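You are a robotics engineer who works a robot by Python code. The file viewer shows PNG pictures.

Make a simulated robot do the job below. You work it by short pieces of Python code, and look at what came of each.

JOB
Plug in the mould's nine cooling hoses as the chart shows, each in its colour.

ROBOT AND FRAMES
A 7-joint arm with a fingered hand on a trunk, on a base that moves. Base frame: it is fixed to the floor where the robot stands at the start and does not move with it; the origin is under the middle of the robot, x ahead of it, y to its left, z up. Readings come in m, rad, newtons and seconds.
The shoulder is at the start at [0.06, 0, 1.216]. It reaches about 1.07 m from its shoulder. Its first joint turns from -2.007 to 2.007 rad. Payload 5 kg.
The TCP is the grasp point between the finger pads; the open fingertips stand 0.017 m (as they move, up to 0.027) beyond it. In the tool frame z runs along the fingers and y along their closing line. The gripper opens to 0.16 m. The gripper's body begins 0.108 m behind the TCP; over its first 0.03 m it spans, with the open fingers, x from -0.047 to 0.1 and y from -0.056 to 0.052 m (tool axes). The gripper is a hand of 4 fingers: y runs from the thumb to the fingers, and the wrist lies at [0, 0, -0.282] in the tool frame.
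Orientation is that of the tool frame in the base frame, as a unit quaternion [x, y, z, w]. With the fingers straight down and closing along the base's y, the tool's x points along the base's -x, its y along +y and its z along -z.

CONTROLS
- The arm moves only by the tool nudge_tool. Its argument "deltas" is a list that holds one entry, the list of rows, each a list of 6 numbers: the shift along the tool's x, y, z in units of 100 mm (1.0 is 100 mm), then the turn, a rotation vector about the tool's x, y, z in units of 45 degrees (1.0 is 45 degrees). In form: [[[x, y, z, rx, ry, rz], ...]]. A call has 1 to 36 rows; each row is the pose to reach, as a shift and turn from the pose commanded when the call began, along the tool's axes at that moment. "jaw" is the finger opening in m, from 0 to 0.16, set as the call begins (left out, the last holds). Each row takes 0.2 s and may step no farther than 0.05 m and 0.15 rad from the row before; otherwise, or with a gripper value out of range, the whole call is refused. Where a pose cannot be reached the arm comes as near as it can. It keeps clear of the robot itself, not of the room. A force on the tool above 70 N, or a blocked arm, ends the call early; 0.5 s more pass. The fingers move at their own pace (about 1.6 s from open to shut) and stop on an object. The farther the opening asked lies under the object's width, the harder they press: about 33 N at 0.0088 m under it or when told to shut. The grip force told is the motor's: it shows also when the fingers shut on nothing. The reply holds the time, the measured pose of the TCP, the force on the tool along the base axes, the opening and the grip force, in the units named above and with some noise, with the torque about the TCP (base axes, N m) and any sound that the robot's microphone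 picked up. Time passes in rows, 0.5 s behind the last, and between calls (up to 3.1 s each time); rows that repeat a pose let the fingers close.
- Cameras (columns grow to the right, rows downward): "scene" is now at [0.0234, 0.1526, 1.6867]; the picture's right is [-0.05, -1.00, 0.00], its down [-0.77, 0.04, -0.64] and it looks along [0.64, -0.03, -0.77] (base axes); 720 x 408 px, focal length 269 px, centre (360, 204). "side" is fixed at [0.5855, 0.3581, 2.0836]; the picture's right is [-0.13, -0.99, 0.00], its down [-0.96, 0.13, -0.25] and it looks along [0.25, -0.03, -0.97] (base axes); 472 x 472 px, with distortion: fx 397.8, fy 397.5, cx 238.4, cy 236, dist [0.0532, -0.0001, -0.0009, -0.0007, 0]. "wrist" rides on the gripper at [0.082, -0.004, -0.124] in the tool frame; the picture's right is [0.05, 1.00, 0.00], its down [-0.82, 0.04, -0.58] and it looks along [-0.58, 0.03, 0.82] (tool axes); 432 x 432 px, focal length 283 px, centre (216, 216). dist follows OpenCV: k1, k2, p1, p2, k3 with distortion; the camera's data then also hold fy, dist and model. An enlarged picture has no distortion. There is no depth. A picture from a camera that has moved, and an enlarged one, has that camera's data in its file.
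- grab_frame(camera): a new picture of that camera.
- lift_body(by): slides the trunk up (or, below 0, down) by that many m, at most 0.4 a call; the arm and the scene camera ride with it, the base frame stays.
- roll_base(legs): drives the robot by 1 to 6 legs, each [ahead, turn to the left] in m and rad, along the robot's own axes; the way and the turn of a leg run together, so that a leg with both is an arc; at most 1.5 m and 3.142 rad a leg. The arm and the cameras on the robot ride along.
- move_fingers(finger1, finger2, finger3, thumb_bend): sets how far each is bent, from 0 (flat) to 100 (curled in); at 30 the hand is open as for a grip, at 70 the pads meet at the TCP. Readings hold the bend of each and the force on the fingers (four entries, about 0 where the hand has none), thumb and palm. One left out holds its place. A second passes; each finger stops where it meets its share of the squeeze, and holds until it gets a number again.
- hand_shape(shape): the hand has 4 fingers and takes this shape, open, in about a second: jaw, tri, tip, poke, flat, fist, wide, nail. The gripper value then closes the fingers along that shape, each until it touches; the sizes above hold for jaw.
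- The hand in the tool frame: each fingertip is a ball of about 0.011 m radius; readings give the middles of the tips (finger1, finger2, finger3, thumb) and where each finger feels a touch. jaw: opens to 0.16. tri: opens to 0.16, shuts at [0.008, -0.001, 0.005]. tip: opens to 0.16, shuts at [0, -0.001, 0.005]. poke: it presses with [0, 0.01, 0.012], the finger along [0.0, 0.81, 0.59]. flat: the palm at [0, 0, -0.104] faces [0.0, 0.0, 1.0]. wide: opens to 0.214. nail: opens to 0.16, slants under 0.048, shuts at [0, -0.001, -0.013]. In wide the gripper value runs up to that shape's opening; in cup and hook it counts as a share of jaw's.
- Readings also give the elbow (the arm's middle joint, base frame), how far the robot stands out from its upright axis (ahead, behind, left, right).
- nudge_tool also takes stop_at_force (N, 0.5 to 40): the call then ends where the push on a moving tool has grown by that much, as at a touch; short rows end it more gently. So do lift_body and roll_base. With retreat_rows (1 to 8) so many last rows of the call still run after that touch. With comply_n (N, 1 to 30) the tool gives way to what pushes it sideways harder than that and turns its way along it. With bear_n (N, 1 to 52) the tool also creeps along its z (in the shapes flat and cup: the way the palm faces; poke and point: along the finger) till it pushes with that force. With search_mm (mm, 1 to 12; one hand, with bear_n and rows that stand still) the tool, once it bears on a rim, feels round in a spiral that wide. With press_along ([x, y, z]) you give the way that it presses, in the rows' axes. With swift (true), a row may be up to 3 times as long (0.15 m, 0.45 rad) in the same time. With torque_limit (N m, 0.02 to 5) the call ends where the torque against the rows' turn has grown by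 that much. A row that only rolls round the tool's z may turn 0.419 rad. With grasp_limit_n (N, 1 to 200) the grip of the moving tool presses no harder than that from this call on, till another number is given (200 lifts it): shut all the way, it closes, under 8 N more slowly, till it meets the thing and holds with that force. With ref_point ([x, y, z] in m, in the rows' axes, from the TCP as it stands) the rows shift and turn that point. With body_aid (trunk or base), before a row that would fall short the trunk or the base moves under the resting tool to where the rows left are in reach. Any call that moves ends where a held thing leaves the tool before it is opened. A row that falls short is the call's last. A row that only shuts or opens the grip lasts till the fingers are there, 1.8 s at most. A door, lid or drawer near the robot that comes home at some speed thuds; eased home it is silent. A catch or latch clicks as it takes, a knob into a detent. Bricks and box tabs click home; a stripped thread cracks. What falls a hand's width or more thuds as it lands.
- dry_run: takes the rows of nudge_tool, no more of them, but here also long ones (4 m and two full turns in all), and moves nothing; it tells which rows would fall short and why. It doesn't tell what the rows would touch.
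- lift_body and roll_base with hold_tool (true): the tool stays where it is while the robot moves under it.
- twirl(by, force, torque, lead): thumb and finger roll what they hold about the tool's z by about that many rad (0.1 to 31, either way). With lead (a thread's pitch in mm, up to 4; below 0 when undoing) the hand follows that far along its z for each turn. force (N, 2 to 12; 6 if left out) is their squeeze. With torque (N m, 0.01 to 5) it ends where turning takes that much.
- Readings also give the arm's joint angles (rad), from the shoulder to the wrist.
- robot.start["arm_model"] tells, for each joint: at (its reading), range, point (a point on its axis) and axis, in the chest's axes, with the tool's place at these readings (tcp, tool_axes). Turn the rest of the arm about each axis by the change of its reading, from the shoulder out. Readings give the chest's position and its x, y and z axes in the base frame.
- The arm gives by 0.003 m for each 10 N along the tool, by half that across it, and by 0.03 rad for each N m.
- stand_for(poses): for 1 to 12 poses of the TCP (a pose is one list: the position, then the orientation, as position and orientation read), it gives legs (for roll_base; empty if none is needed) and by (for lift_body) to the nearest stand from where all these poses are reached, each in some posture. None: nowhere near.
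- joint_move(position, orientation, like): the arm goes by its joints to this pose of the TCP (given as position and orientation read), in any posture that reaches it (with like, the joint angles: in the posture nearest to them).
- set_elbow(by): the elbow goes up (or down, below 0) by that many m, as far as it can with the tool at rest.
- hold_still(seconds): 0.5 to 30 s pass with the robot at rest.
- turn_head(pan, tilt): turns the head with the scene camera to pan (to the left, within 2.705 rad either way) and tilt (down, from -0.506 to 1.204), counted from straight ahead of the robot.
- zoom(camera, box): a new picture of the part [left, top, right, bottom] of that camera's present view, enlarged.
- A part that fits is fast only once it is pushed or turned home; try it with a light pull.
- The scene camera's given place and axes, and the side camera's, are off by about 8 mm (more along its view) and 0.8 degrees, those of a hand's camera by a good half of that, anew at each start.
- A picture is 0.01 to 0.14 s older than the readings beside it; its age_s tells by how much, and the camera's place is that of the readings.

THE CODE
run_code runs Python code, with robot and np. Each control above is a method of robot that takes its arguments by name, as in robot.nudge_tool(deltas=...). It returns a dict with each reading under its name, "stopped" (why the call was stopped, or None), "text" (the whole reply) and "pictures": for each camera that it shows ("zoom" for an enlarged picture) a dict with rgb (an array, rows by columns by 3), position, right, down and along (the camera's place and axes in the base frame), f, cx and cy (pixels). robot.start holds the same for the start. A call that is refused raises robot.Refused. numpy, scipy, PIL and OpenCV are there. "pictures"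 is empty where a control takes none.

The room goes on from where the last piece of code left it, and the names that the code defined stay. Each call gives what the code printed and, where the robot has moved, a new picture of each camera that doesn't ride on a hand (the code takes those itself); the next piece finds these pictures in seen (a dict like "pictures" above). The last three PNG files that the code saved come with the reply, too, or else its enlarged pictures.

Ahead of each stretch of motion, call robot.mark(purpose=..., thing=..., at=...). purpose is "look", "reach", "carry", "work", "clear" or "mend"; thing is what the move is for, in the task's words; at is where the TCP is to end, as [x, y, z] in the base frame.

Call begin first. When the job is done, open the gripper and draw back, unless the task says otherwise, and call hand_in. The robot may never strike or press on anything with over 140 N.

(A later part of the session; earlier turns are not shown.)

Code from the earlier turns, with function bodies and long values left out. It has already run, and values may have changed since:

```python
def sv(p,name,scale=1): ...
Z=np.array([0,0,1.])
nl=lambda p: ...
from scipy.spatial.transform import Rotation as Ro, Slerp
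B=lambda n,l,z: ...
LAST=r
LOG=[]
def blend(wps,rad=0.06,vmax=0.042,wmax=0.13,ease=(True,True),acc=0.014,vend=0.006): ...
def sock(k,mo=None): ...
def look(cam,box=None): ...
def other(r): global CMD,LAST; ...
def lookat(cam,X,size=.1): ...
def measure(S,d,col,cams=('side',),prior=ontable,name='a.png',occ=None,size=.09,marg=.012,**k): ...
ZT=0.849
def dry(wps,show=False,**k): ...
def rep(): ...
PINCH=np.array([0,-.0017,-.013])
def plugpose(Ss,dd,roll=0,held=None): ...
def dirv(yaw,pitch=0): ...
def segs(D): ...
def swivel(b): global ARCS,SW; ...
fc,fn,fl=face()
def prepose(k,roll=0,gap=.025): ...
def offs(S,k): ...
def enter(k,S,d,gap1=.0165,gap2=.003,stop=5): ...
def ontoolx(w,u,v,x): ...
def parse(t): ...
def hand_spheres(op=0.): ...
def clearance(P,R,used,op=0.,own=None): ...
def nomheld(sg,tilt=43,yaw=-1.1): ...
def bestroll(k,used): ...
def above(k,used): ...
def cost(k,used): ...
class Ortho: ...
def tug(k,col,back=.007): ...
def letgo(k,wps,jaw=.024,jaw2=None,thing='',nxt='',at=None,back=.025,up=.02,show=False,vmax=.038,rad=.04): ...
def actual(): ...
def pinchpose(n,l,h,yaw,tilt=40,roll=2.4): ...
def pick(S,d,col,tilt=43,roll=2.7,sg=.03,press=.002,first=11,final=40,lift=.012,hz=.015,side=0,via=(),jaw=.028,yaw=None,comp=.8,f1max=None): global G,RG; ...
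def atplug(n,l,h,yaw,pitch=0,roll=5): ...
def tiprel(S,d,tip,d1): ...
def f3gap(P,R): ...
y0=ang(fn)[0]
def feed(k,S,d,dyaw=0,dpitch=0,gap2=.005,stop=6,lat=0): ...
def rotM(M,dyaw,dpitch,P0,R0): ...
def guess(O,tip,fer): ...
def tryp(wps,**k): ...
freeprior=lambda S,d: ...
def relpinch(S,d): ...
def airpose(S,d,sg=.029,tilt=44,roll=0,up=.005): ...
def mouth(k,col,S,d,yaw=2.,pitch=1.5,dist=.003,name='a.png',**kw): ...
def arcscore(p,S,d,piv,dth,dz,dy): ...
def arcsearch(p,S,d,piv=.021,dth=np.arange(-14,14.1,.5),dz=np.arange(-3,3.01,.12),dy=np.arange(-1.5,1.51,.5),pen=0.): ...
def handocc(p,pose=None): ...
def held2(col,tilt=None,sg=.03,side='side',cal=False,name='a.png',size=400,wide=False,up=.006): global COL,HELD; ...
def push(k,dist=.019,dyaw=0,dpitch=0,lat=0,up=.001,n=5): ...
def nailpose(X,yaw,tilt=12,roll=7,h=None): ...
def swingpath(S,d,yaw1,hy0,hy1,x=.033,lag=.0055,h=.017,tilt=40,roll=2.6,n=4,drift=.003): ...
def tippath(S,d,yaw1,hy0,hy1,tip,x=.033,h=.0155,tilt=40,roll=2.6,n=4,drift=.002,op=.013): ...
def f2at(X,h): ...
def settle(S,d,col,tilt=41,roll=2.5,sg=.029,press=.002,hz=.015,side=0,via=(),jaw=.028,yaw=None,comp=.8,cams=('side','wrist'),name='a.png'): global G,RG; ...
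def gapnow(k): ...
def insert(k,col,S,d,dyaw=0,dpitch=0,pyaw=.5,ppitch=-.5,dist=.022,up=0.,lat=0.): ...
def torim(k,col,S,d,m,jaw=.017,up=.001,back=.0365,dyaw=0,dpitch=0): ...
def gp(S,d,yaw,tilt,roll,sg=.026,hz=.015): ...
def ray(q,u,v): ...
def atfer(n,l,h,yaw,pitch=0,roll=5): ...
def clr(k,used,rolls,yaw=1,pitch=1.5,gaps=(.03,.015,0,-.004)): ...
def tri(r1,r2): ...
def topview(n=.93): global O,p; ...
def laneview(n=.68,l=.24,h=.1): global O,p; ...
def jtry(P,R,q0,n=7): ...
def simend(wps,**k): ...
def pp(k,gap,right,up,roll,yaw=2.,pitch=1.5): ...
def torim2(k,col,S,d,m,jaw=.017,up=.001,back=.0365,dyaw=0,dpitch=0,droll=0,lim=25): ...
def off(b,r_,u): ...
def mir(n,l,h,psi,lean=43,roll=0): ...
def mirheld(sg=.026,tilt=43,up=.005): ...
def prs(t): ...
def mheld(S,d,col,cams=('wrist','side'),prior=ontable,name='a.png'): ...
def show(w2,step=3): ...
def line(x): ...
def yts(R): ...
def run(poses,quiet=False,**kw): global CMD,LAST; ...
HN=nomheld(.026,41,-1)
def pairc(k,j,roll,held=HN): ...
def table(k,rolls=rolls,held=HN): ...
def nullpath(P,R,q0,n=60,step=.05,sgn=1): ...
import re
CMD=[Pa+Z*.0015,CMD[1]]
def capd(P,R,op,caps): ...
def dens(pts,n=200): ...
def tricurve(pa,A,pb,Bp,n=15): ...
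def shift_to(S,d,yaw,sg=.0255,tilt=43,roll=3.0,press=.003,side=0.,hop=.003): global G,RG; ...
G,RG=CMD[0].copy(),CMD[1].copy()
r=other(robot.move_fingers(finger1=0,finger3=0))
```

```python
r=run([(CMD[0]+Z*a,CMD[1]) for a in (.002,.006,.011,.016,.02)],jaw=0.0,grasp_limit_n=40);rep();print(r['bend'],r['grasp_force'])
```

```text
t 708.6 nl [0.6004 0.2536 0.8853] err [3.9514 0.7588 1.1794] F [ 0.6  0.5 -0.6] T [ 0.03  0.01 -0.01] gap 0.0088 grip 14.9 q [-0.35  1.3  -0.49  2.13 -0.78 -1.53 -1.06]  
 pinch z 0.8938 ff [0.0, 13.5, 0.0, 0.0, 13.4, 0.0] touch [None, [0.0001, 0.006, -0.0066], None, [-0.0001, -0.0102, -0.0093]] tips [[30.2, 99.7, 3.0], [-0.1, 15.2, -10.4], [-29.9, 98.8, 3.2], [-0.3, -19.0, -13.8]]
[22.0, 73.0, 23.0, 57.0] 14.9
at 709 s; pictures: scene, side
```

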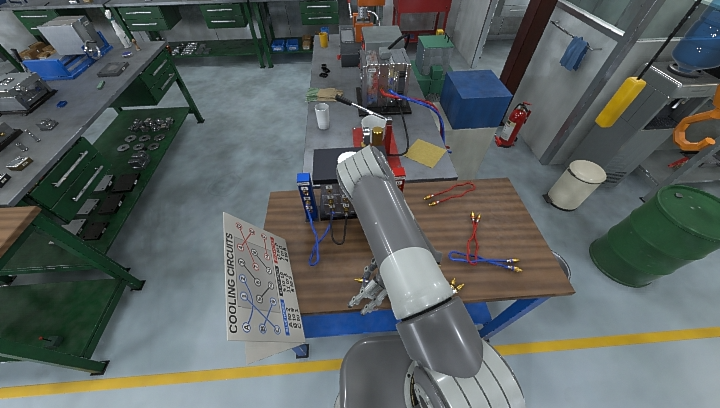

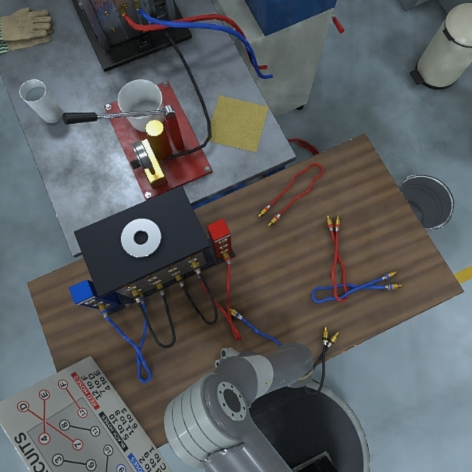

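```python
r=other(robot.move_fingers(finger1=0,finger3=0,finger2=77));rep();print(r['bend'],r['grasp_force'],r['stopped'])
S,d,im=held2('b',side='scene')
```

```text
pinch z 0.8937 ff [0.0, 9.1, 0.0, 0.0, 9.2, 0.0] touch [None, [0.0016, 0.0086, -0.002], None, [0.0028, -0.0103, -0.0014]] tips [[29.5, 125.6, -15.6], [0.2, 13.9, -2.7], [-30.2, 126.1, -15.4], [-0.1, -17.0, -13.5]]
[0.0, 71.0, 0.0, 58.0] 9.5 None
plug [0.6095 0.2745 0.883 ] (70.0, 0.6) (26.2, -1.0, -4.5, 1.5, 'alt', 20.4) (32.2, -0.5, 0.2, -0.0) | back 26.3 up 7.2, y 0.1, tilt 42.1 yaw -4.5
at 710 s; pictures: scene, side, a.png
```

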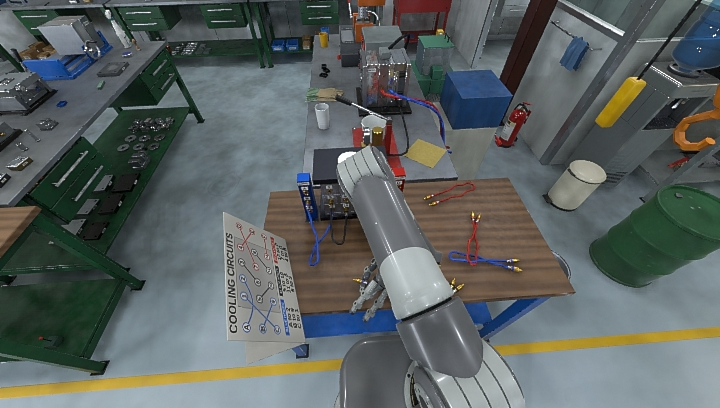

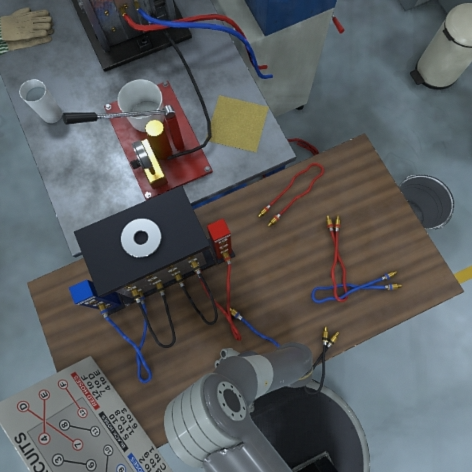

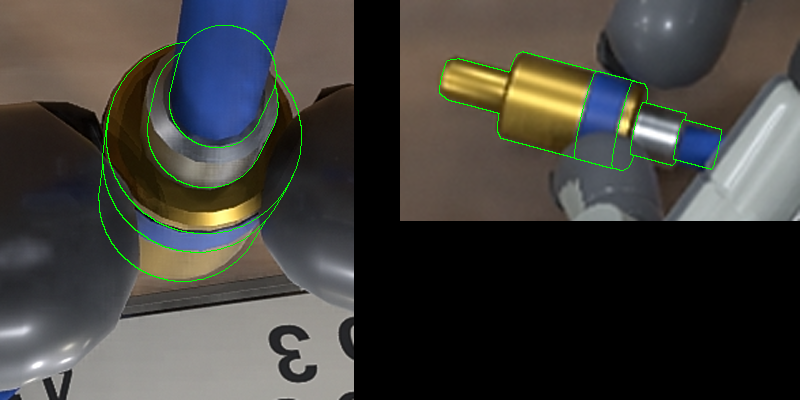

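```python
robot.mark(purpose='mend',thing='blue hose C-1, first plug (grip anew)',at=G.tolist())
r=run(blend([tuple(CMD),(G+Z*.009,RG)],vmax=.015));rep()
r=run([tuple(CMD)]*3,jaw=.028,grasp_limit_n=11);rep()
S=S.copy();S[2]=ZT+.0097
S,d,im=measure(S,dirv(72,0),'b',cams=('scene','wrist'),occ=handocc);relpinch(S,d)
sv(look('wrist'),'c.png',1.5)
```

```text
t 710.6 nl [0.6002 0.2531 0.8623] err [3.7018 0.3142 2.1794] F [-0.6 -0.1  1. ] T [ 0.03 -0.02  0.  ] gap 0.1324 grip 9.1 q [-0.33  1.35 -0.46  2.08 -0.76 -1.52 -1.08]  
 pinch z 0.8705 ff [0.0, 9.3, 0.2, 0.0, 9.0, 0.0] touch [None, [0.0029, 0.0081, -0.0017], None, [0.003, -0.0099, -0.0014]] tips [[30.8, 125.3, -16.6], [0.2, 13.9, -2.7], [-30.2, 126.1, -15.4], [-0.1, -17.0, -13.5]]
t 712.4 nl [0.6002 0.2531 0.8622] err [3.7018 0.3142 2.0794] F [ 1.3 -0.6  0.1] T [-0.01  0.    0.02] gap 0.0285 grip 0.0 q [-0.33  1.35 -0.46  2.08 -0.76 -1.52 -1.08]  
 pinch z 0.8703 ff [0.0, 0.0, 0.1, 0.0, 0.1, 0.1] touch None tips [[30.4, 124.5, -14.8], [0.3, 25.0, -11.8], [-30.1, 124.5, -15.4], [0.8, -26.4, -13.5]]
plug [0.6101 0.2743 0.8587] (69.2, -0.3) 354
pinch back 31.7 left -1.3 up 11.9 | tilt 42.8 yaw -5.4
at 712 s; pictures: scene, side, a.png, c.png
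```

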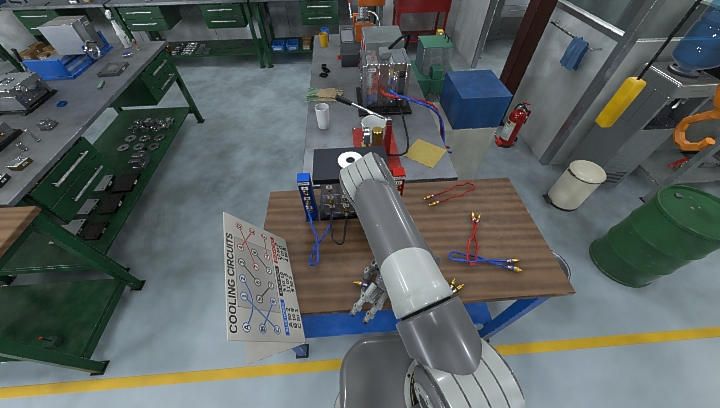

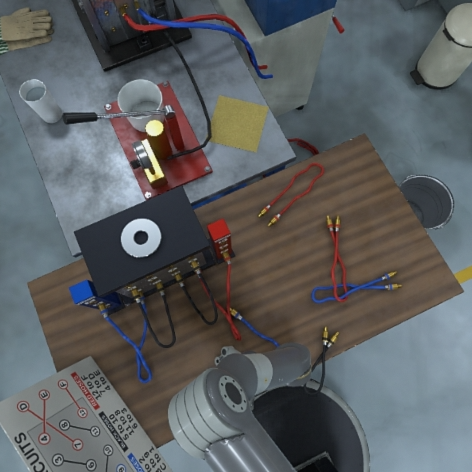

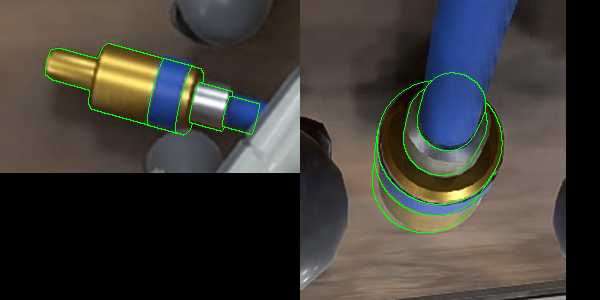

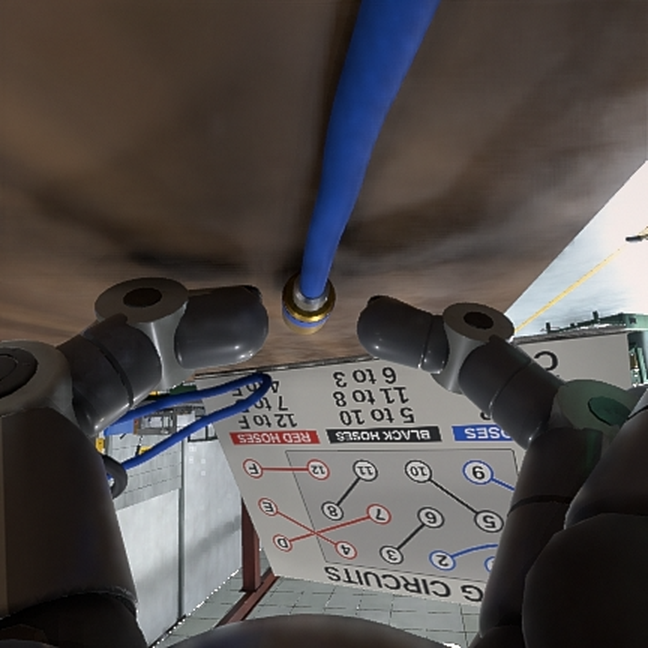

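```python
def gl(t,k):
    m=re.search(r'(?:^|\n)'+k+r': (.*?)(?:\n|$)',t);return m[1] if m else ''
for a,b in [(222,232),(250,260),(388,398),(648,660),(700,709)]:
    for t in LOG:
        try: tt=float(gl(t,'time'))
        except: continue
        if a<=tt<=b:
            tips=eval(gl(t,'fingertips'))
            print(tt,'z',eval(gl(t,'position'))[2],'Fz',eval(gl(t,'force'))[2],'gap',gl(t,'finger_gap'),'g',gl(t,'grasp_force'),gl(t,'finger forces'),gl(t,'touch'),tips[1][1:],tips[3][1:])
    print()
```

```text
222.6 z 0.8667 Fz 0.6 gap 0.0356 g 0.1 [0.1, 0.0, 0.0, 0.1, 0.0, 0.0]  [0.0289, -0.0103] [-0.0314, -0.0141]
223.6 z 0.8556 Fz 12.3 gap 0.0258 g 0.0 [6.4, 0.1, 0.0, 0.0, 5.7, 0.0] [[0.0366, 0.1244, -0.0093], -, -, [0.0071, -0.0263, -0.0039]] [0.0233, -0.0128] [-0.0254, -0.0148]
225.1 z 0.8555 Fz 11.9 gap 0.0113 g 11.0 [8.7, 7.9, 0.1, 0.1, 11.0, 0.0] [[0.0354, 0.1213, -0.0063], [0.0008, 0.0075, -0.0094], -, [0.0013, -0.0133, -0.0086]] [0.0137, -0.0122] [-0.0203, -0.015]
226.0 z 0.8673 Fz 1.1 gap 0.0102 g 11.0 [2.5, 8.1, 0.0, 0.0, 8.3, 0.0] [[0.0358, 0.1088, 0.0038], [0.0003, 0.0079, -0.0078], -, [0.0016, -0.0104, -0.0104]] [0.0137, -0.0122] [-0.0203, -0.015]
227.3 z 0.8685 Fz 3.0 gap 0.0071 g 32.7 [3.8, 27.7, 0.1, 0.1, 27.8, 0.0] [[0.0363, 0.1058, 0.0052], [-0.0019, 0.0061, -0.0036], -, [-0.0011, -0.0099, -0.0046]] [0.0137, -0.0111] [-0.019, -0.0138]
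228.2 z 0.8687 Fz 4.5 gap 0.0071 g 33.2 [4.5, 27.7, 0.0, 0.0, 27.9, 0.0] [[0.037, 0.1052, 0.0061], [-0.002, 0.0072, -0.0037], -, [-0.0013, -0.0095, -0.0048]] [0.0137, -0.0111] [-0.019, -0.0138]
229.1 z 0.8667 Fz 0.2 gap 0.1323 g 27.3 [0.1, 27.7, 0.0, 0.1, 27.8, 0.0] [-, [-0.0024, 0.0067, -0.004], -, [-0.0004, -0.0098, -0.0053]] [0.0137, -0.0111] [-0.019, -0.0138]

251.2 z 0.8548 Fz 9.3 gap 0.0103 g 11.2 [3.9, 7.7, 0.0, 0.0, 12.1, 0.0] [[0.0359, 0.1233, -0.0078], [-0.0053, 0.0064, -0.003], -, [-0.001, -0.015, -0.0037]] [0.0139, -0.0121] [-0.0195, -0.0153]
252.2 z 0.8672 Fz 0.9 gap 0.0094 g 5.3 [1.6, 3.9, 0.0, 0.0, 4.2, 0.0] [[0.0355, 0.1087, 0.0028], [-0.0043, 0.0063, -0.0023], -, [-0.0049, -0.0114, -0.0044]] [0.0139, -0.0121] [-0.0197, -0.0138]
253.8 z 0.8675 Fz 3.7 gap 0.0054 g 33.0 [4.1, 26.4, 0.0, 0.0, 27.0, 0.0] [[0.036, 0.1028, 0.0067], [-0.0042, 0.0069, -0.0013], -, [-0.0047, -0.0105, -0.0017]] [0.0131, -0.0113] [-0.0188, -0.0128]
254.3 z 0.8677 Fz 4.5 gap 0.005 g 33.4 [4.4, 26.5, 0.0, 0.0, 27.3, 0.1] [[0.0356, 0.1004, 0.0072], [-0.0045, 0.0071, -0.001], -, [-0.0049, -0.0109, -0.0018]] [0.0135, -0.0106] [-0.0188, -0.0128]
255.4 z 0.8657 Fz -0.7 gap 0.1333 g 26.6 [0.0, 26.2, 0.0, 0.1, 26.9, 0.0] [-, [-0.0035, 0.0069, -0.0013], -, [-0.0047, -0.0114, -0.0013]] [0.0135, -0.0106] [-0.0188, -0.0128]
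258.2 z 0.9022 Fz -1.6 gap 0.1335 g 27.2 [0.0, 26.6, 0.0, 0.1, 27.7, 0.1] [-, [-0.0042, 0.007, -0.0008], -, [-0.0056, -0.0102, -0.0013]] [0.0133, -0.0109] [-0.0188, -0.0128]

389.6 z 0.8731 Fz 0.2 gap 0.0281 g 0.0 [0.0, 0.1, 0.0, 0.0, 0.1, 0.0]  [0.0239, -0.0112] [-0.0268, -0.0141]
390.7 z 0.8559 Fz 10.2 gap 0.0281 g 0.0 [5.3, 0.0, 0.0, 0.1, 4.5, 0.0] [[0.036, 0.1231, -0.0081], -, -, [0.0068, -0.0276, -0.0028]] [0.0239, -0.0112] [-0.0262, -0.0149]
392.2 z 0.856 Fz 7.6 gap 0.0109 g 11.1 [7.7, 8.3, 0.0, 0.1, 8.8, 0.0] [[0.0357, 0.121, -0.0056], [-0.0002, 0.0058, -0.0098], -, [0.0009, -0.0111, -0.0086]] [0.0144, -0.0118] [-0.0203, -0.0138]
393.1 z 0.8677 Fz 0.8 gap 0.0106 g 11.0 [2.2, 8.7, 0.1, 0.0, 8.7, 0.0] [[0.0371, 0.1091, 0.0036], [0.0, 0.0059, -0.0095], -, [0.0015, -0.0102, -0.0085]] [0.0144, -0.0118] [-0.0203, -0.0138]
394.4 z 0.8688 Fz 5.9 gap 0.0071 g 32.9 [5.2, 27.6, 0.0, 0.0, 27.7, 0.0] [[0.0357, 0.103, 0.0071], [-0.0007, 0.0078, -0.0034], -, [-0.0025, -0.0111, -0.005]] [0.0144, -0.0105] [-0.0191, -0.0136]
395.3 z 0.8673 Fz -1.0 gap 0.1254 g 27.9 [0.1, 27.7, 0.0, 0.0, 27.6, 0.0] [-, [-0.0005, 0.0075, -0.0038], -, [-0.0017, -0.0107, -0.0047]] [0.0144, -0.0105] [-0.0191, -0.0136]

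649.2 z 0.8541 Fz 8.9 gap 0.0476 g 0.0 [0.0, 0.3, 0.0, 0.0, 8.2, 0.0] [-, [0.0001, 0.0248, -0.0068], -, [0.0081, -0.0303, -0.0008]] [0.0342, -0.0118] [-0.0379, -0.0128]
651.6 z 0.8568 Fz 3.1 gap 0.0278 g 0.1 [0.6, 0.1, 0.0, 0.0, 1.8, 0.0] [[0.0377, 0.1237, -0.0067], -, -, [0.0089, -0.0271, -0.0017]] [0.0234, -0.0125] [-0.026, -0.0141]
653.0 z 0.8559 Fz 12.0 gap 0.0285 g 0.0 [3.0, 0.1, 0.1, 0.0, 7.9, 0.1] [[0.0359, 0.1238, -0.0088], -, -, [0.0074, -0.0284, -0.0031]] [0.0234, -0.0125] [-0.0265, -0.0151]
653.8 z 0.855 Fz 8.9 gap 0.0151 g 2.3 [2.4, 1.1, 0.0, 0.0, 7.4, 0.0] [[0.036, 0.1253, -0.0083], [0.0017, 0.0075, -0.0102], -, [0.0072, -0.0211, -0.0045]] [0.0152, -0.0104] [-0.0209, -0.0151]
654.7 z 0.8625 Fz 2.6 gap 0.0103 g 11.0 [2.3, 8.7, 0.0, 0.0, 8.9, 0.0] [[0.0363, 0.1147, -0.0009], [-0.0011, 0.0065, -0.0073], -, [0.0013, -0.0114, -0.0107]] [0.0139, -0.0119] [-0.02, -0.0135]
655.8 z 0.8639 Fz 4.7 gap 0.0067 g 32.6 [4.0, 28.2, 0.1, 0.1, 28.4, 0.1] [[0.0353, 0.1099, 0.0014], [-0.001, 0.0067, -0.0044], -, [-0.0015, -0.0112, -0.0055]] [0.0141, -0.0112] [-0.019, -0.014]
656.7 z 0.8622 Fz 0.3 gap 0.1345 g 29.1 [0.0, 29.2, 0.0, 0.0, 29.1, 0.1] [-, [-0.0008, 0.0075, -0.004], -, [-0.0008, -0.0099, -0.0057]] [0.014, -0.0099] [-0.019, -0.014]

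700.2 z 0.8588 Fz 0.0 gap 0.0292 g 0.0 [0.1, 0.0, 0.1, 0.1, 0.1, 0.0]  [0.0245, -0.0112] [-0.0274, -0.0136]
701.8 z 0.8558 Fz 7.7 gap 0.0295 g 0.1 [0.1, 0.1, 0.1, 0.1, 7.0, 0.1] [-, -, -, [0.0076, -0.0279, -0.0029]] [0.0245, -0.0112] [-0.027, -0.0144]
702.3 z 0.8556 Fz 10.3 gap 0.029 g 0.0 [0.0, 0.0, 0.0, 0.1, 10.7, 0.0] [-, -, -, [0.0064, -0.028, -0.0035]] [0.0245, -0.0112] [-0.0257, -0.0141]
703.6 z 0.8551 Fz 6.2 gap 0.0127 g 11.5 [0.1, 5.2, 0.1, 0.0, 11.7, 0.0] [-, [0.0012, 0.0056, -0.0108], -, [0.0052, -0.0174, -0.0082]] [0.0137, -0.0113] [-0.0208, -0.0142]
704.5 z 0.8654 Fz -0.8 gap 0.0104 g 4.5 [0.1, 4.9, 0.0, 0.0, 4.9, 0.1] [-, [0.0004, 0.006, -0.0099], -, [0.0012, -0.01, -0.0121]] [0.0152, -0.0104] [-0.019, -0.0138]
705.7 z 0.8654 Fz 0.2 gap 0.0085 g 15.1 [0.0, 12.7, 0.0, 0.0, 12.7, 0.1] [-, [-0.0004, 0.006, -0.0066], -, [0.0011, -0.0112, -0.0094]] [0.0152, -0.0104] [-0.019, -0.0138]
706.2 z 0.8653 Fz -0.1 gap 0.0085 g 14.7 [0.1, 12.7, 0.1, 0.0, 12.7, 0.0] [-, [0.0006, 0.0056, -0.0071], -, [0.0013, -0.011, -0.0092]] [0.0152, -0.0104] [-0.019, -0.0138]
707.1 z 0.8653 Fz -0.3 gap 0.1334 g 13.0 [0.1, 12.9, 0.0, 0.0, 12.9, 0.0] [-, [-0.0003, 0.0059, -0.0068], -, [0.0006, -0.0107, -0.009]] [0.0152, -0.0104] [-0.019, -0.0138]
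708.6 z 0.8853 Fz -0.6 gap 0.0088 g 14.9 [0.0, 13.5, 0.0, 0.0, 13.4, 0.0] [-, [0.0001, 0.006, -0.0066], -, [-0.0001, -0.0102, -0.0093]] [0.0152, -0.0104] [-0.019, -0.0138]
at 712 s; pictures: none, as the robot has not moved
```

```python
r=shift_to(S,d,69.,sg=.026,press=.0028)
S,d,im=measure(S,d,'b',cams=('scene','wrist'),occ=handocc);relpinch(S,d)
def close2(col,first=11,lift=.012):
    global G,RG
    G,RG=CMD[0].copy(),CMD[1].copy()
    r=run([tuple(CMD)],jaw=0.0,grasp_limit_n=first,quiet=True);rep();print('gap',r['finger_gap'],'g',r['grasp_force'])
    if not .007<r['finger_gap']<.017: return False
    r=run(blend([tuple(CMD),(G+Z*lift,RG)],vmax=.008),quiet=True);rep();print('gap',r['finger_gap'],'g',r['grasp_force'],r['stopped'])
    t=r.get('touch')
    return bool(not r['stopped'] and t and t[1] and t[3] and t[1][2]<-.0055 and t[3][2]<-.0055)
def squeeze(final=33):
    r=run([tuple(CMD)]*5,jaw=0.0,grasp_limit_n=final,quiet=True);rep();print('gap',r['finger_gap'],'g',r['grasp_force'],r['stopped'])
    if r['stopped']: return False
    r=other(robot.move_fingers(finger1=0,finger3=0));rep();return r['finger forces'][1]>20
P,R=actual();v=P+R@np.array([0,-.0012,-.013])-S
if abs(-v@d-.0255)<.002 and abs(d@R[:,1])<.08 and 3<LAST['finger forces'][4]<8.5:
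    ok=close2('b');print(ok)
```

```text
t 713.6 nl [0.6013 0.2607 0.8563] err [3.8107 2.0098 3.1794] F [0.6 1.3 3.2] T [-0.03 -0.1   0.02] gap 0.0284 grip 0.0 q [-0.32  1.36 -0.43  2.1  -0.7  -1.5  -1.09]  
 pinch z 0.8644 ff [0.0, 0.1, 0.0, 0.0, 3.7, 0.1] touch [None, None, None, [0.0082, -0.0286, -0.0021]] tips [[30.4, 124.5, -14.8], [0.3, 25.0, -11.8], [-30.1, 124.5, -15.4], [-0.2, -25.2, -14.3]]
plug [0.6103 0.2744 0.8582] (69.8, -0.1) 308
pinch back 25.5 left 1.1 up 6.5 | tilt 43.3 yaw -1.2
 pinch z 0.8635 ff [0.0, 3.7, 0.0, 0.0, 5.8, 0.0] touch [None, [0.0009, 0.006, -0.0111], None, [0.0049, -0.0139, -0.0092]] tips [[29.7, 110.9, -4.1], [0.1, 13.8, -11.5], [-30.4, 110.9, -3.9], [0.2, -21.4, -15.2]]
gap 0.0119 g 8.1
 pinch z 0.8744 ff [0.0, 3.7, 0.0, 0.0, 3.7, 0.0] touch [None, [0.001, 0.0062, -0.0098], None, [0.0024, -0.0102, -0.0117]] tips [[29.8, 98.2, 2.4], [-0.1, 13.4, -10.8], [-30.0, 97.8, 3.2], [-0.4, -19.7, -13.4]]
gap 0.0102 g 5.0 None
True
at 716 s; pictures: scene, side, a.png
```

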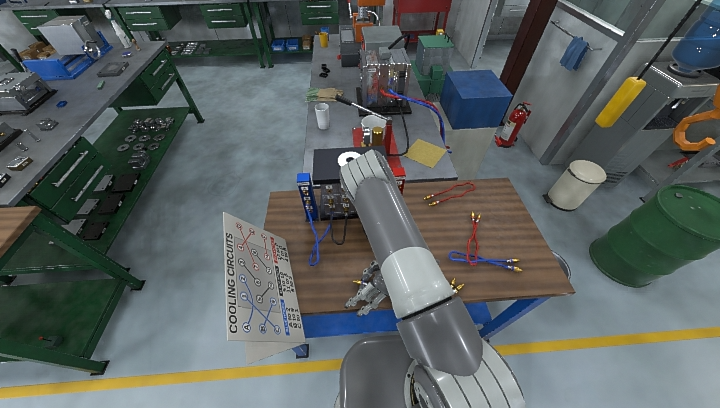

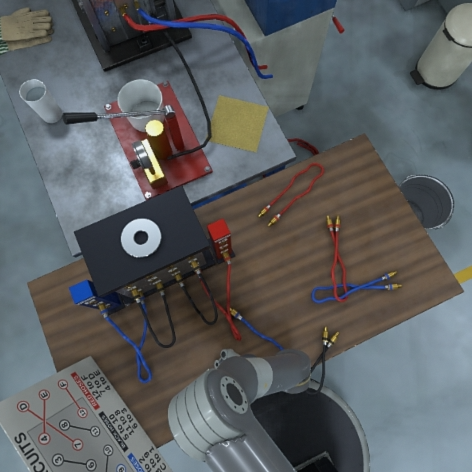

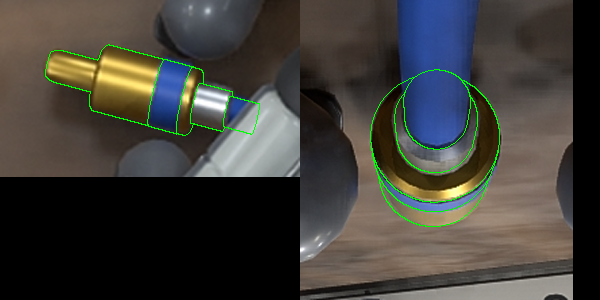

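```python
robot.mark(purpose='carry',thing='blue hose C-1, first plug',at=sock('C').tolist())
r=run([(CMD[0]+Z*a,CMD[1]) for a in (.001,.003,.006,.009)],jaw=0.0,grasp_limit_n=60);rep();print(r['bend'],r['grasp_force'])
```

```text
t 717.5 nl [0.601  0.2595 0.8753] err [3.535  0.8376 1.1794] F [-0.2 -0.3 -0.6] T [0.01 0.01 0.  ] gap 0.0091 grip 14.8 q [-0.33  1.31 -0.44  2.14 -0.72 -1.5  -1.08]  
 pinch z 0.8833 ff [0.0, 12.7, 0.1, 0.0, 12.6, 0.1] touch [None, [0.0006, 0.0063, -0.0072], None, [-0.0001, -0.0114, -0.0086]] tips [[29.5, 94.3, 5.5], [-0.3, 13.5, -12.2], [-30.2, 95.0, 3.8], [-0.4, -19.7, -13.4]]
[27.0, 73.0, 27.0, 57.0] 14.8
at 717 s; pictures: scene, side
```

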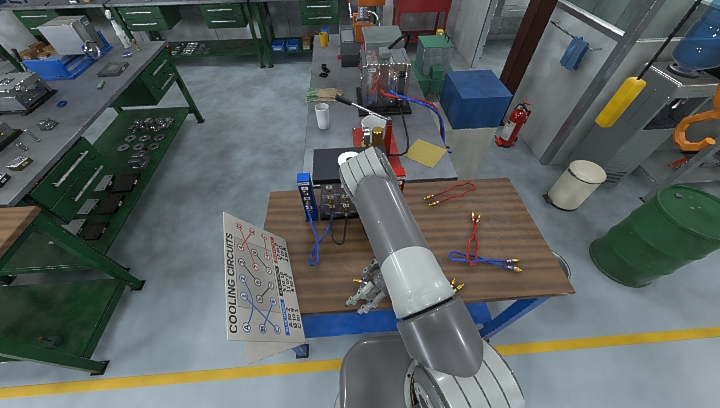

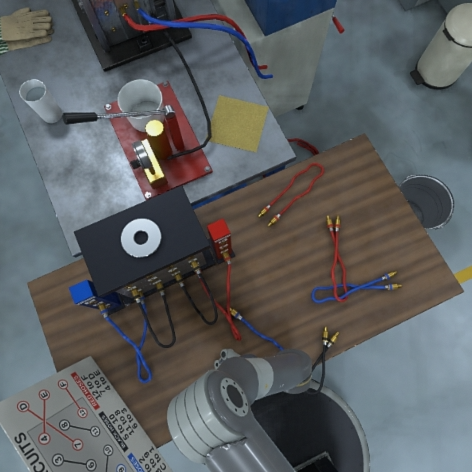

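```python
pin=nl(CMD[0]+CMD[1]@PINCH);print(pin-[0,0,ZT])
w=[pinchpose(pin[0]+.018,pin[1]+.012,.041,62,43,3),pinchpose(pin[0]+.036,pin[1]+.025,.038,55,43,3),pinchpose(pin[0]+.038,pin[1]+.027,.0265,54,43,3)]
r=run(dry(w,rad=.006,vmax=.014)+[w[-1]]*2,jaw=0.0,grasp_limit_n=33);rep();print(r['bend'],r['grasp_force'])
```

```text
[0.5971 0.2494 0.0344]
t 719.3 nl [0.6414 0.2842 0.8694] err [ 3.5712 -1.0212  3.1794] F [ 2.3 -3.7  8.1] T [0.35 0.81 0.16] gap 0.0078 grip 32.8 q [-0.34  1.28 -0.34  2.15 -0.52 -1.39 -1.01]  
 pinch z 0.8783 ff [9.2, 25.6, 0.1, 0.0, 25.6, 0.0] touch [[0.0357, 0.1009, 0.0098], [-0.0014, 0.007, -0.0041], None, [-0.0009, -0.0108, -0.0064]] tips [[30.9, 97.3, 3.5], [-0.4, 13.6, -11.5], [-29.9, 94.2, 4.4], [-0.4, -19.5, -12.7]]
[25.0, 73.0, 27.0, 57.0] 32.8
at 719 s; pictures: scene, side
```

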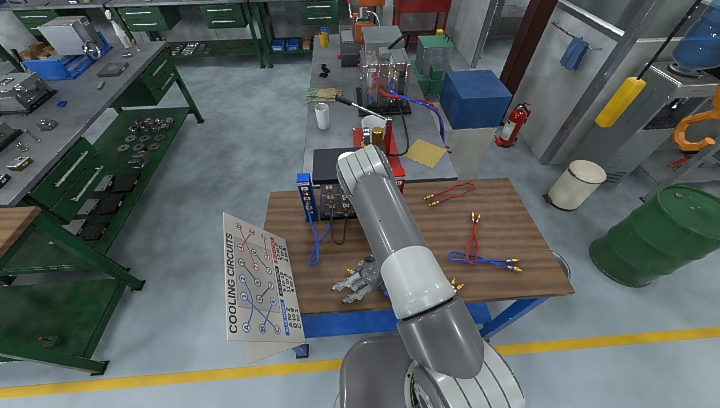

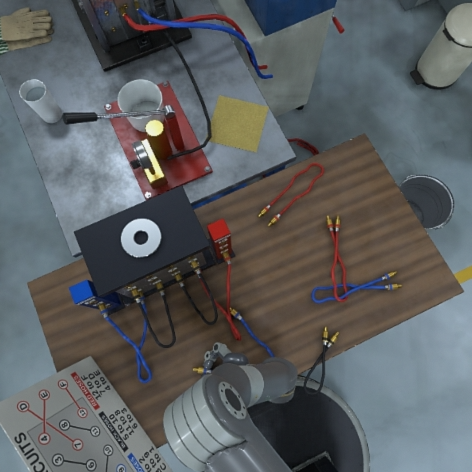

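```python
r=other(robot.move_fingers(finger1=0,finger3=0));rep()
S,d,im=held2('b',side='scene')
w=[atfer(.63,.285,.07,52,8,3),atfer(.635,.32,.20,45,20,3),atfer(.64,.36,.34,35,25,3)]
show(w)
if r['finger forces'][1]>20:
    r=run(dry(w,rad=.04,vmax=.032));rep()
    sv(lookat('scene',B(.66,.25,ZT+.1),.6),'b.png');sv(lookat('side',B(.66,.25,ZT+.1),.6),'c.png',1.6)
```

```text
pinch z 0.8756 ff [0.1, 27.0, 0.1, 0.0, 26.8, 0.0] touch [None, [-0.001, 0.0068, -0.0044], None, [-0.0009, -0.0103, -0.0046]] tips [[30.2, 125.7, -17.3], [-0.4, 13.6, -11.5], [-29.7, 124.6, -15.5], [-0.4, -19.5, -12.7]]
plug [0.6524 0.2986 0.8698] (53.1, 0.5) (29.3, 2.5, 4.3, -2.0, 'alt', 27.7) (35.1, 0.0, 0.1, -0.0) | back 24.9 up 5.7, y -1.2, tilt 42.4 yaw -2.4
[0.639 0.289 0.877] [-0.34  1.27 -0.32  2.18 -0.46 -1.43 -1.07  0.  ]
[0.644 0.315 0.973] [-0.27  1.1  -0.24  2.37 -0.32 -1.6  -1.13  0.  ]
[0.65  0.344 1.087] [-0.27  0.83 -0.15  2.57 -0.16 -1.64 -1.11  0.  ]
[0.654 0.369 1.183] [-0.37  0.49 -0.08  2.57  0.   -1.46 -1.1   0.09]
[0.655 0.372 1.194] [-0.39  0.44 -0.08  2.57  0.02 -1.43 -1.1   0.1 ]
11 would fall short: row 8, 9, 10, 11 (row 8: joint 4 at its end (1 is at the shoulder); short by 0.039 m and 0.052 rad; the last pose is in reach with the trunk moved by -0.25 m; with body_aid the robot looks for a place from which the rows are in reach)
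[[-0.34  1.27 -0.32  2.18 -0.46 -1.43 -1.07  0.  ]
 [-0.28  1.13 -0.25  2.34 -0.33 -1.58 -1.13  0.  ]
 [-0.25  0.94 -0.18  2.5  -0.23 -1.66 -1.12  0.  ]
 [-0.3   0.68 -0.11  2.57 -0.09 -1.58 -1.1   0.05]
 [-0.39  0.44 -0.08  2.57  0.02 -1.43 -1.1   0.1 ]]
Traceback (most recent call last):
  File "code372", line 6, in <module>
    r=run(dry(w,rad=.04,vmax=.032));rep()
          ~~~^^^^^^^^^^^^^^^^^^^^^
  File "code34", line 6, in dry
    if 'every row is in reach' not in t: print(simq(poses)[::3].round(2));raise RuntimeError(t)
                                                                          ^^^^^^^^^^^^^^^^^^^^^
RuntimeError: would fall short: row 9, 10, 11, 12, 13 (row 9: joint 4 at its end (1 is at the shoulder); short by 0.011 m and 0.017 rad; the last pose is in reach with the trunk moved by -0.25 m; with body_aid the robot looks for a place from which the rows are in reach)
at 720 s; pictures: scene, side, a.png
```

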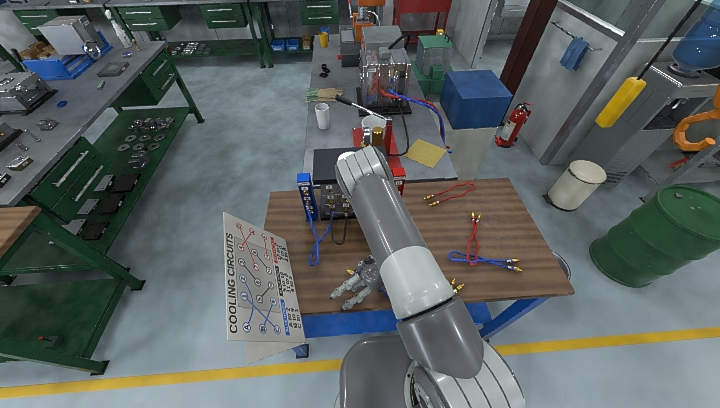

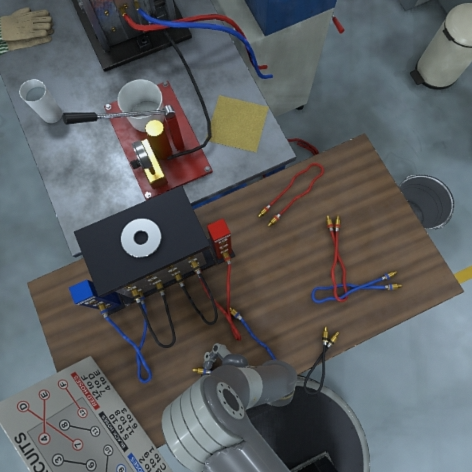

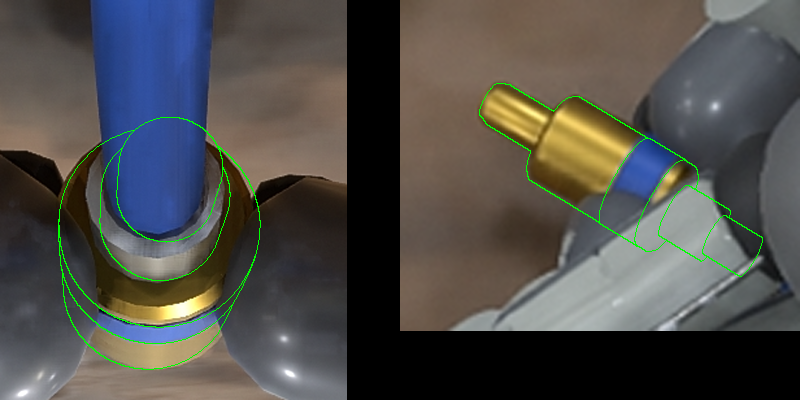

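```python
def rigid(k,j,roll,yaw=2.8,pitch=1.5,gap=-.004,held=None):
    P,R=plugpose(sock(k)-fn*gap,dirv(y0+yaw,pitch),roll,held=held or HN);nm,H=hand_spheres(0);X=P+H[:,:3]@R.T
    c=sock(j);x=-((X-c)@fn);rad=np.hypot((X-c)@fl,(X-c)[:,2]);out={}
    for nme in set(nm):
        m=nm==nme
        body=(np.hypot(np.maximum(rad-.0095,0),np.maximum(x-.028,0))-H[:,3])[m].min();fer=(np.hypot(np.maximum(rad-.0055,0),np.maximum(x-.0375,0))-H[:,3])[m].min()
        t=np.linspace(0,.15,40);Hs=c-fn*.0375+np.outer(t,-fn)-np.outer(t*.25+t*t*1.5,Z)
        ho=(np.linalg.norm(X[m][:,None]-Hs[None],axis=2)-H[m,3][:,None]-.004).min()
        if min(body,fer,ho)<.006: out[str(nme)]=tuple(round(float(v)*1e3,1) for v in (body,fer,ho))
    return out
for roll in (-4,-2,0,2,4): print(roll,'1:',rigid('6','1',roll),'5:',rigid('6','5',roll),'7:',rigid('6','7',roll),'3:',rigid('6','3',roll))
for roll in (15,20,25,30): print(roll,'1:',rigid('6','1',roll),'5:',rigid('6','5',roll),'11:',rigid('6','11',roll))
for roll in (-4,-2,0,2,4): print(roll,'7 with 1:',rigid('7','1',roll),'5:',rigid('7','5',roll),'6:',rigid('7','6',roll),'8:',rigid('7','8',roll))
```

```text
-4 1: {'f1': (54.5, 48.3, -10.3), 'f2': (20.3, 15.7, -8.2), 'f3': (4.8, -0.4, -2.2)} 5: {'f2': (0.0, 2.6, 4.1)} 7: {'th': (1.2, 5.2, 8.0)} 3: {'th': (5.2, 0.2, -16.4)}
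-2 1: {'f1': (53.1, 46.9, -10.8), 'f2': (18.9, 14.5, -7.2), 'f3': (3.6, -1.1, -1.9)} 5: {'f2': (1.0, 4.1, 5.7)} 7: {'th': (-0.2, 3.8, 6.4)} 3: {'th': (6.5, 1.6, -17.8)}
0 1: {'f1': (51.8, 45.5, -10.8), 'f2': (17.6, 13.1, -6.4), 'f3': (2.7, -1.8, -1.9)} 5: {'f2': (2.1, 5.5, 7.3)} 7: {'th': (-1.6, 2.2, 4.8)} 3: {'th': (7.8, 2.8, -18.3)}
2 1: {'f1': (50.4, 44.1, -11.9), 'f2': (16.5, 11.9, -5.7), 'f3': (1.6, -2.1, -1.6)} 5: {'f2': (3.3, 6.9, 8.7)} 7: {'th': (-3.2, 0.6, 3.0)} 3: {'th': (9.3, 4.2, -19.4)}
4 1: {'f1': (49.0, 42.7, -12.1), 'f2': (15.5, 10.5, -5.1), 'f3': (0.8, -2.3, -1.1)} 5: {'f2': (4.4, 8.2, 10.2)} 7: {'th': (-4.7, -0.9, 1.3)} 3: {'th': (10.6, 5.5, -20.3)}
15 1: {'f1': (41.2, 34.6, -15.2), 'f2': (12.3, 7.2, -2.2), 'f3': (-0.4, 1.9, 3.6)} 5: {} 11: {}
20 1: {'f1': (37.7, 31.1, -12.2), 'f2': (12.3, 8.1, 1.2), 'f3': (1.8, 5.3, 7.4)} 5: {} 11: {}
25 1: {'f1': (34.6, 27.7, -9.6), 'f3': (5.3, 9.3, 12.0)} 5: {} 11: {}
30 1: {'f1': (31.7, 24.6, -6.0)} 5: {} 11: {}
-4 7 with 1: {'f3': (5.1, 9.1, 12.3)} 5: {'f1': (17.7, 11.8, -5.3), 'f3': (-0.7, 3.3, 17.6)} 6: {'f2': (0.0, 2.6, 4.1)} 8: {'th': (1.2, 5.2, 8.0)}
-2 7 with 1: {'f3': (3.3, 7.3, 11.4)} 5: {'f1': (16.4, 9.4, -8.6), 'f3': (3.3, 7.3, 20.5)} 6: {'f2': (1.0, 4.1, 5.7)} 8: {'th': (-0.2, 3.8, 6.4)}
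0 7 with 1: {'f3': (1.3, 5.3, 10.4)} 5: {'f1': (15.7, 7.5, -10.9)} 6: {'f2': (2.1, 5.5, 7.3)} 8: {'th': (-1.6, 2.2, 4.8)}
2 7 with 1: {'f3': (-0.8, 3.2, 9.6)} 5: {'f1': (15.6, 6.4, -14.6)} 6: {'f2': (3.3, 6.9, 8.7)} 8: {'th': (-3.2, 0.6, 3.0)}
4 7 with 1: {'f3': (-3.1, 0.9, 9.0)} 5: {'f1': (15.7, 6.2, -11.8)} 6: {'f2': (4.4, 8.2, 10.2)} 8: {'th': (-4.7, -0.9, 1.3)}
at 720 s; pictures: none, as the robot has not moved
```

```python
def logline(t):
    p_=np.array(eval(gl(t,'position')));R=Ro.from_quat(eval(gl(t,'orientation'))).as_matrix();pin=nl(p_+R@PINCH)-[0,0,ZT]
    y_=yts(R);return '%6s pin %s yts %s gap %s g %s q %s %s'%(gl(t,'time'),pin.round(3),np.array(y_).round(0),gl(t,'finger_gap'),gl(t,'grasp_force'),np.array(eval(gl(t,'joint angles'))).round(1),gl(t,'heard') )
for t in LOG:
    try: tt=float(gl(t,'time'))
    except: continue
    if 615<=tt<=667: print(logline(t))
```

```text
615.2 pin [0.683 0.232 0.029] yts [-99.  43.   4.] gap 0.0116 g 10.9 q [-1.   1.5 -0.6  1.5 -0.1  0.9  0.6] 
 616.5 pin [0.684 0.232 0.029] yts [-99.  43.   4.] gap 0.0071 g 29.9 q [-1.   1.5 -0.6  1.5 -0.1  0.9  0.6] 
 617.4 pin [0.683 0.234 0.028] yts [-99.  43.   3.] gap 0.1264 g 25.4 q [-1.   1.5 -0.6  1.5 -0.1  0.9  0.6] 
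 621.9 pin [0.855 0.175 0.137] yts [ 6. 41.  0.] gap 0.1241 g 24.0 q [-1.   1.5 -1.1  2.  -0.2 -1.2  0.3] 
 625.1 pin [0.712 0.201 0.052] yts [-64.  43.   4.] gap 0.1225 g 0.2 q [-1.2  1.4 -0.7  1.9 -0.1  0.2  0.5] 
 626.6 pin [0.713 0.176 0.015] yts [-73.  25.   4.] gap 0.0249 g 0.1 q [-0.8  1.2 -0.5  1.9 -0.1  0.1  0.4] 
 628.1 pin [0.714 0.175 0.017] yts [-73.  25.   5.] gap 0.0078 g 10.8 q [-0.8  1.2 -0.5  1.9 -0.1  0.   0.4] 
 630.6 pin [0.685 0.292 0.035] yts [-109.   18.    8.] gap 0.0024 g 10.9 q [-0.9  1.2 -0.5  1.8  0.1  0.5  0.7] 
 632.1 pin [0.695 0.273 0.016] yts [-117.   20.    6.] gap 0.0024 g 11.0 q [-0.8  1.2 -0.4  1.7  0.1  0.6  0.7] 
 634.2 pin [0.695 0.276 0.018] yts [-117.   19.    7.] gap 0.0113 g 0.0 q [-0.9  1.2 -0.5  1.7  0.1  0.6  0.7] 
 636.7 pin [0.651 0.25  0.017] yts [-112.   40.    5.] gap 0.0161 g 11.2 q [-1.   1.4 -0.5  1.6 -0.1  1.   0.7] 
 638.0 pin [0.654 0.248 0.016] yts [-111.   40.    5.] gap 0.0097 g 11.7 q [-1.   1.4 -0.5  1.5 -0.1  1.   0.7] 
 641.1 pin [0.657 0.25  0.018] yts [-110.   40.    6.] gap 0.0282 g 0.0 q [-1.   1.4 -0.5  1.5 -0.1  1.   0.7] 
 643.4 pin [0.672 0.262 0.109] yts [-105.   16.    5.] gap 0.0289 g 0.1 q [-0.8  0.9 -0.4  2.   0.   0.5  0.6] 
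 643.9 pin [0.673 0.26  0.11 ] yts [-105.   16.    5.] gap 0.0289 g 0.1 q [-0.8  0.9 -0.4  2.   0.   0.5  0.6] 
 646.0 pin [0.67  0.132 0.018] yts [-131.   20.    3.] gap 0.0474 g 0.0 q [-0.5  1.2 -0.4  1.8  0.1  0.5  0.6] 
 647.9 pin [0.629 0.124 0.017] yts [-151.   20.    2.] gap 0.0441 g 0.1 q [-0.5  1.2 -0.4  1.8  0.3  0.6  0.8] 
 649.2 pin [0.612 0.134 0.017] yts [-153.   20.    2.] gap 0.0476 g 0.0 q [-0.5  1.2 -0.4  1.9  0.3  0.6  0.8] 
 651.6 pin [0.641 0.126 0.017] yts [-134.   42.    4.] gap 0.0278 g 0.1 q [-0.7  1.4 -0.5  1.5 -0.1  1.1  0.7] 
 653.0 pin [0.654 0.133 0.016] yts [-129.   43.    3.] gap 0.0285 g 0.0 q [-0.7  1.4 -0.5  1.5 -0.1  1.1  0.7] 
 653.8 pin [0.651 0.132 0.015] yts [-128.   42.    3.] gap 0.0151 g 2.3 q [-0.7  1.4 -0.5  1.5 -0.1  1.1  0.7] 
 654.7 pin [0.651 0.128 0.023] yts [-129.   43.    3.] gap 0.0103 g 11.0 q [-0.7  1.4 -0.5  1.5 -0.1  1.1  0.7] 
 655.8 pin [0.65  0.127 0.024] yts [-129.   43.    4.] gap 0.0067 g 32.6 q [-0.7  1.4 -0.5  1.5 -0.1  1.   0.7] 
 656.7 pin [0.648 0.127 0.023] yts [-129.   43.    3.] gap 0.1345 g 29.1 q [-0.7  1.4 -0.5  1.5 -0.1  1.1  0.7] 
 661.3 pin [0.851 0.175 0.131] yts [-0. 44.  1.] gap 0.1335 g 28.5 q [-1.1  1.7 -1.2  2.  -0.1 -1.3  0.6] 
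 662.5 pin [0.879 0.175 0.131] yts [ 2. 42.  1.] gap 0.1335 g 28.6 q [-1.   1.8 -1.2  1.9 -0.2 -1.3  0.6] 
 663.8 pin [0.891 0.176 0.132] yts [ 1. 42.  0.] gap 0.1334 g 29.4 q [-1.   1.7 -1.3  1.9 -0.2 -1.3  0.7] 
 665.3 pin [0.905 0.177 0.134] yts [ 2. 41.  0.] gap 0.1336 g 32.4 q [-1.   1.8 -1.3  1.8 -0.3 -1.3  0.7] snap
at 720 s; pictures: none, as the robot has not moved
```

```python
w=[atfer(.63,.265,.08,56,8,3),atfer(.655,.18,.28,70,22,3),atfer(.675,.105,.50,76,28,3),atfer(.665,.11,.63,78,28,3)]
show(w)
r=run(dry(w,rad=.07,vmax=.04));rep()
sv(lookat('scene',B(.66,.12,ZT+.25),.8),'b.png');sv(lookat('side',B(.66,.15,ZT+.1),.6),'c.png',1.6)
```

```text
[0.638 0.285 0.879] [-0.33  1.27 -0.34  2.18 -0.48 -1.44 -1.06  0.  ]
[0.645 0.261 0.98 ] [-0.23  1.1  -0.42  2.28 -0.66 -1.63 -1.04  0.  ]
[0.656 0.215 1.095] [-0.12  0.9  -0.55  2.24 -0.96 -1.81 -0.85  0.  ]
[0.667 0.173 1.211] [-0.03  0.68 -0.61  2.15 -1.15 -1.97 -0.59  0.  ]
[0.675 0.135 1.328] [ 0.08  0.5  -0.57  2.02 -1.21 -2.15 -0.26  0.  ]
[0.671 0.128 1.447] [ 0.15  0.3  -0.5   1.9  -1.18 -2.3   0.1   0.  ]
[0.667 0.129 1.485] [ 0.17  0.25 -0.46  1.85 -1.15 -2.36  0.22  0.  ]
18 every row is in reach
t 724.6 nl [0.6726 0.1279 1.4842] err [ 5.079  -1.1285 -1.1631] F [-0.4 -0.4 -1.4] T [0.03 0.   0.02] gap 0.1341 grip 26.3 q [ 0.19  0.26 -0.44  1.85 -1.16 -2.34  0.21]  
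 pinch z 1.4883 ff [0.1, 25.4, 0.0, 0.0, 25.9, 0.1] touch [None, [-0.0003, 0.0056, -0.0019], None, [-0.0006, -0.0109, -0.0027]] tips [[30.3, 126.8, -17.1], [0.1, 13.0, -11.9], [-29.3, 123.7, -14.0], [-0.4, -19.5, -12.7]]
at 726 s; pictures: scene, side, b.png, c.png
```

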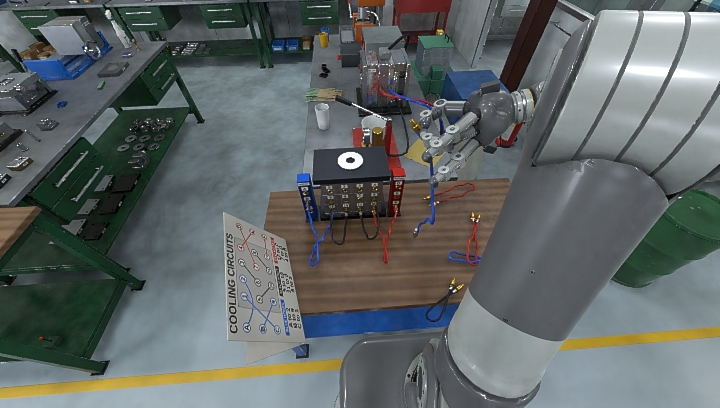

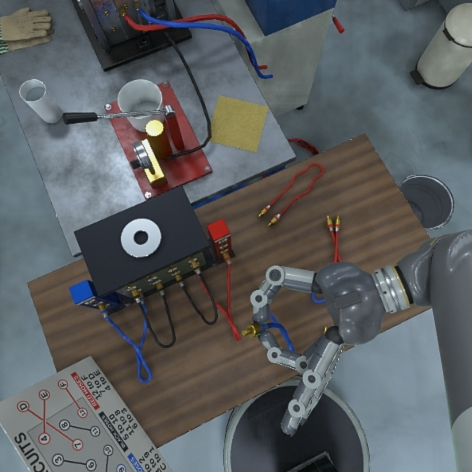

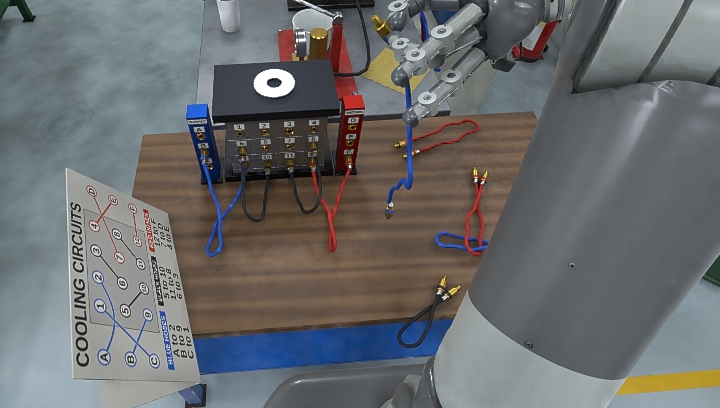

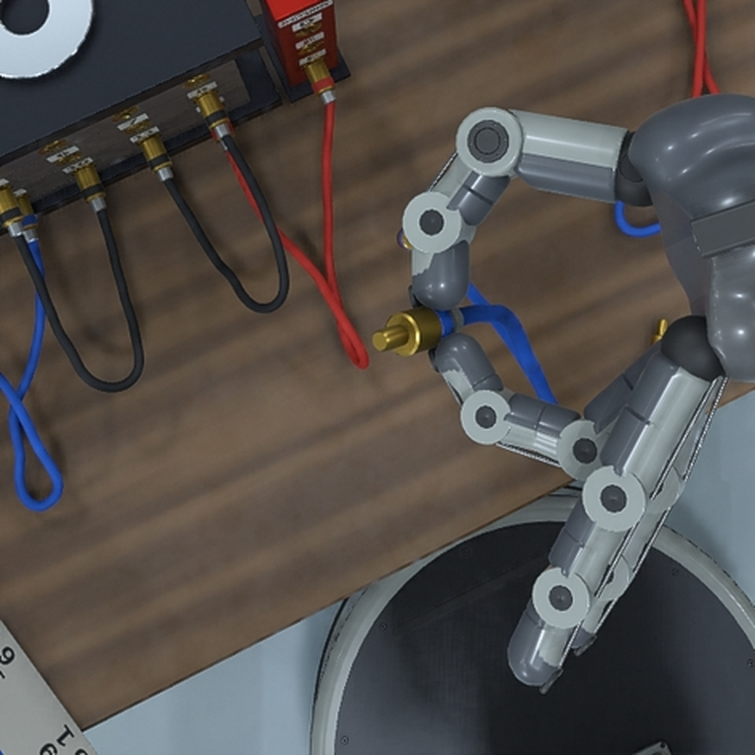

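```python
S,d,im=held2('b',side='scene',wide=True)
pa=lookat('side',B(.66,.08,ZT+.2),.4);pb=lookat('scene',B(.66,.08,ZT+.3),.6);sv(pa,'b.png',2);sv(pb,'c.png',1.5)
```

```text
plug [0.6764 0.1374 1.4993] (85.9, 48.5) (32.5, 20.0, -3.2, -0.5, 'alt', 29.8) (33.9, -0.2, -0.1, -0.6) | back 21.7 up 8.6, y -1.6, tilt 22.1 yaw 4.5
at 736 s; pictures: a.png, b.png, c.png
```

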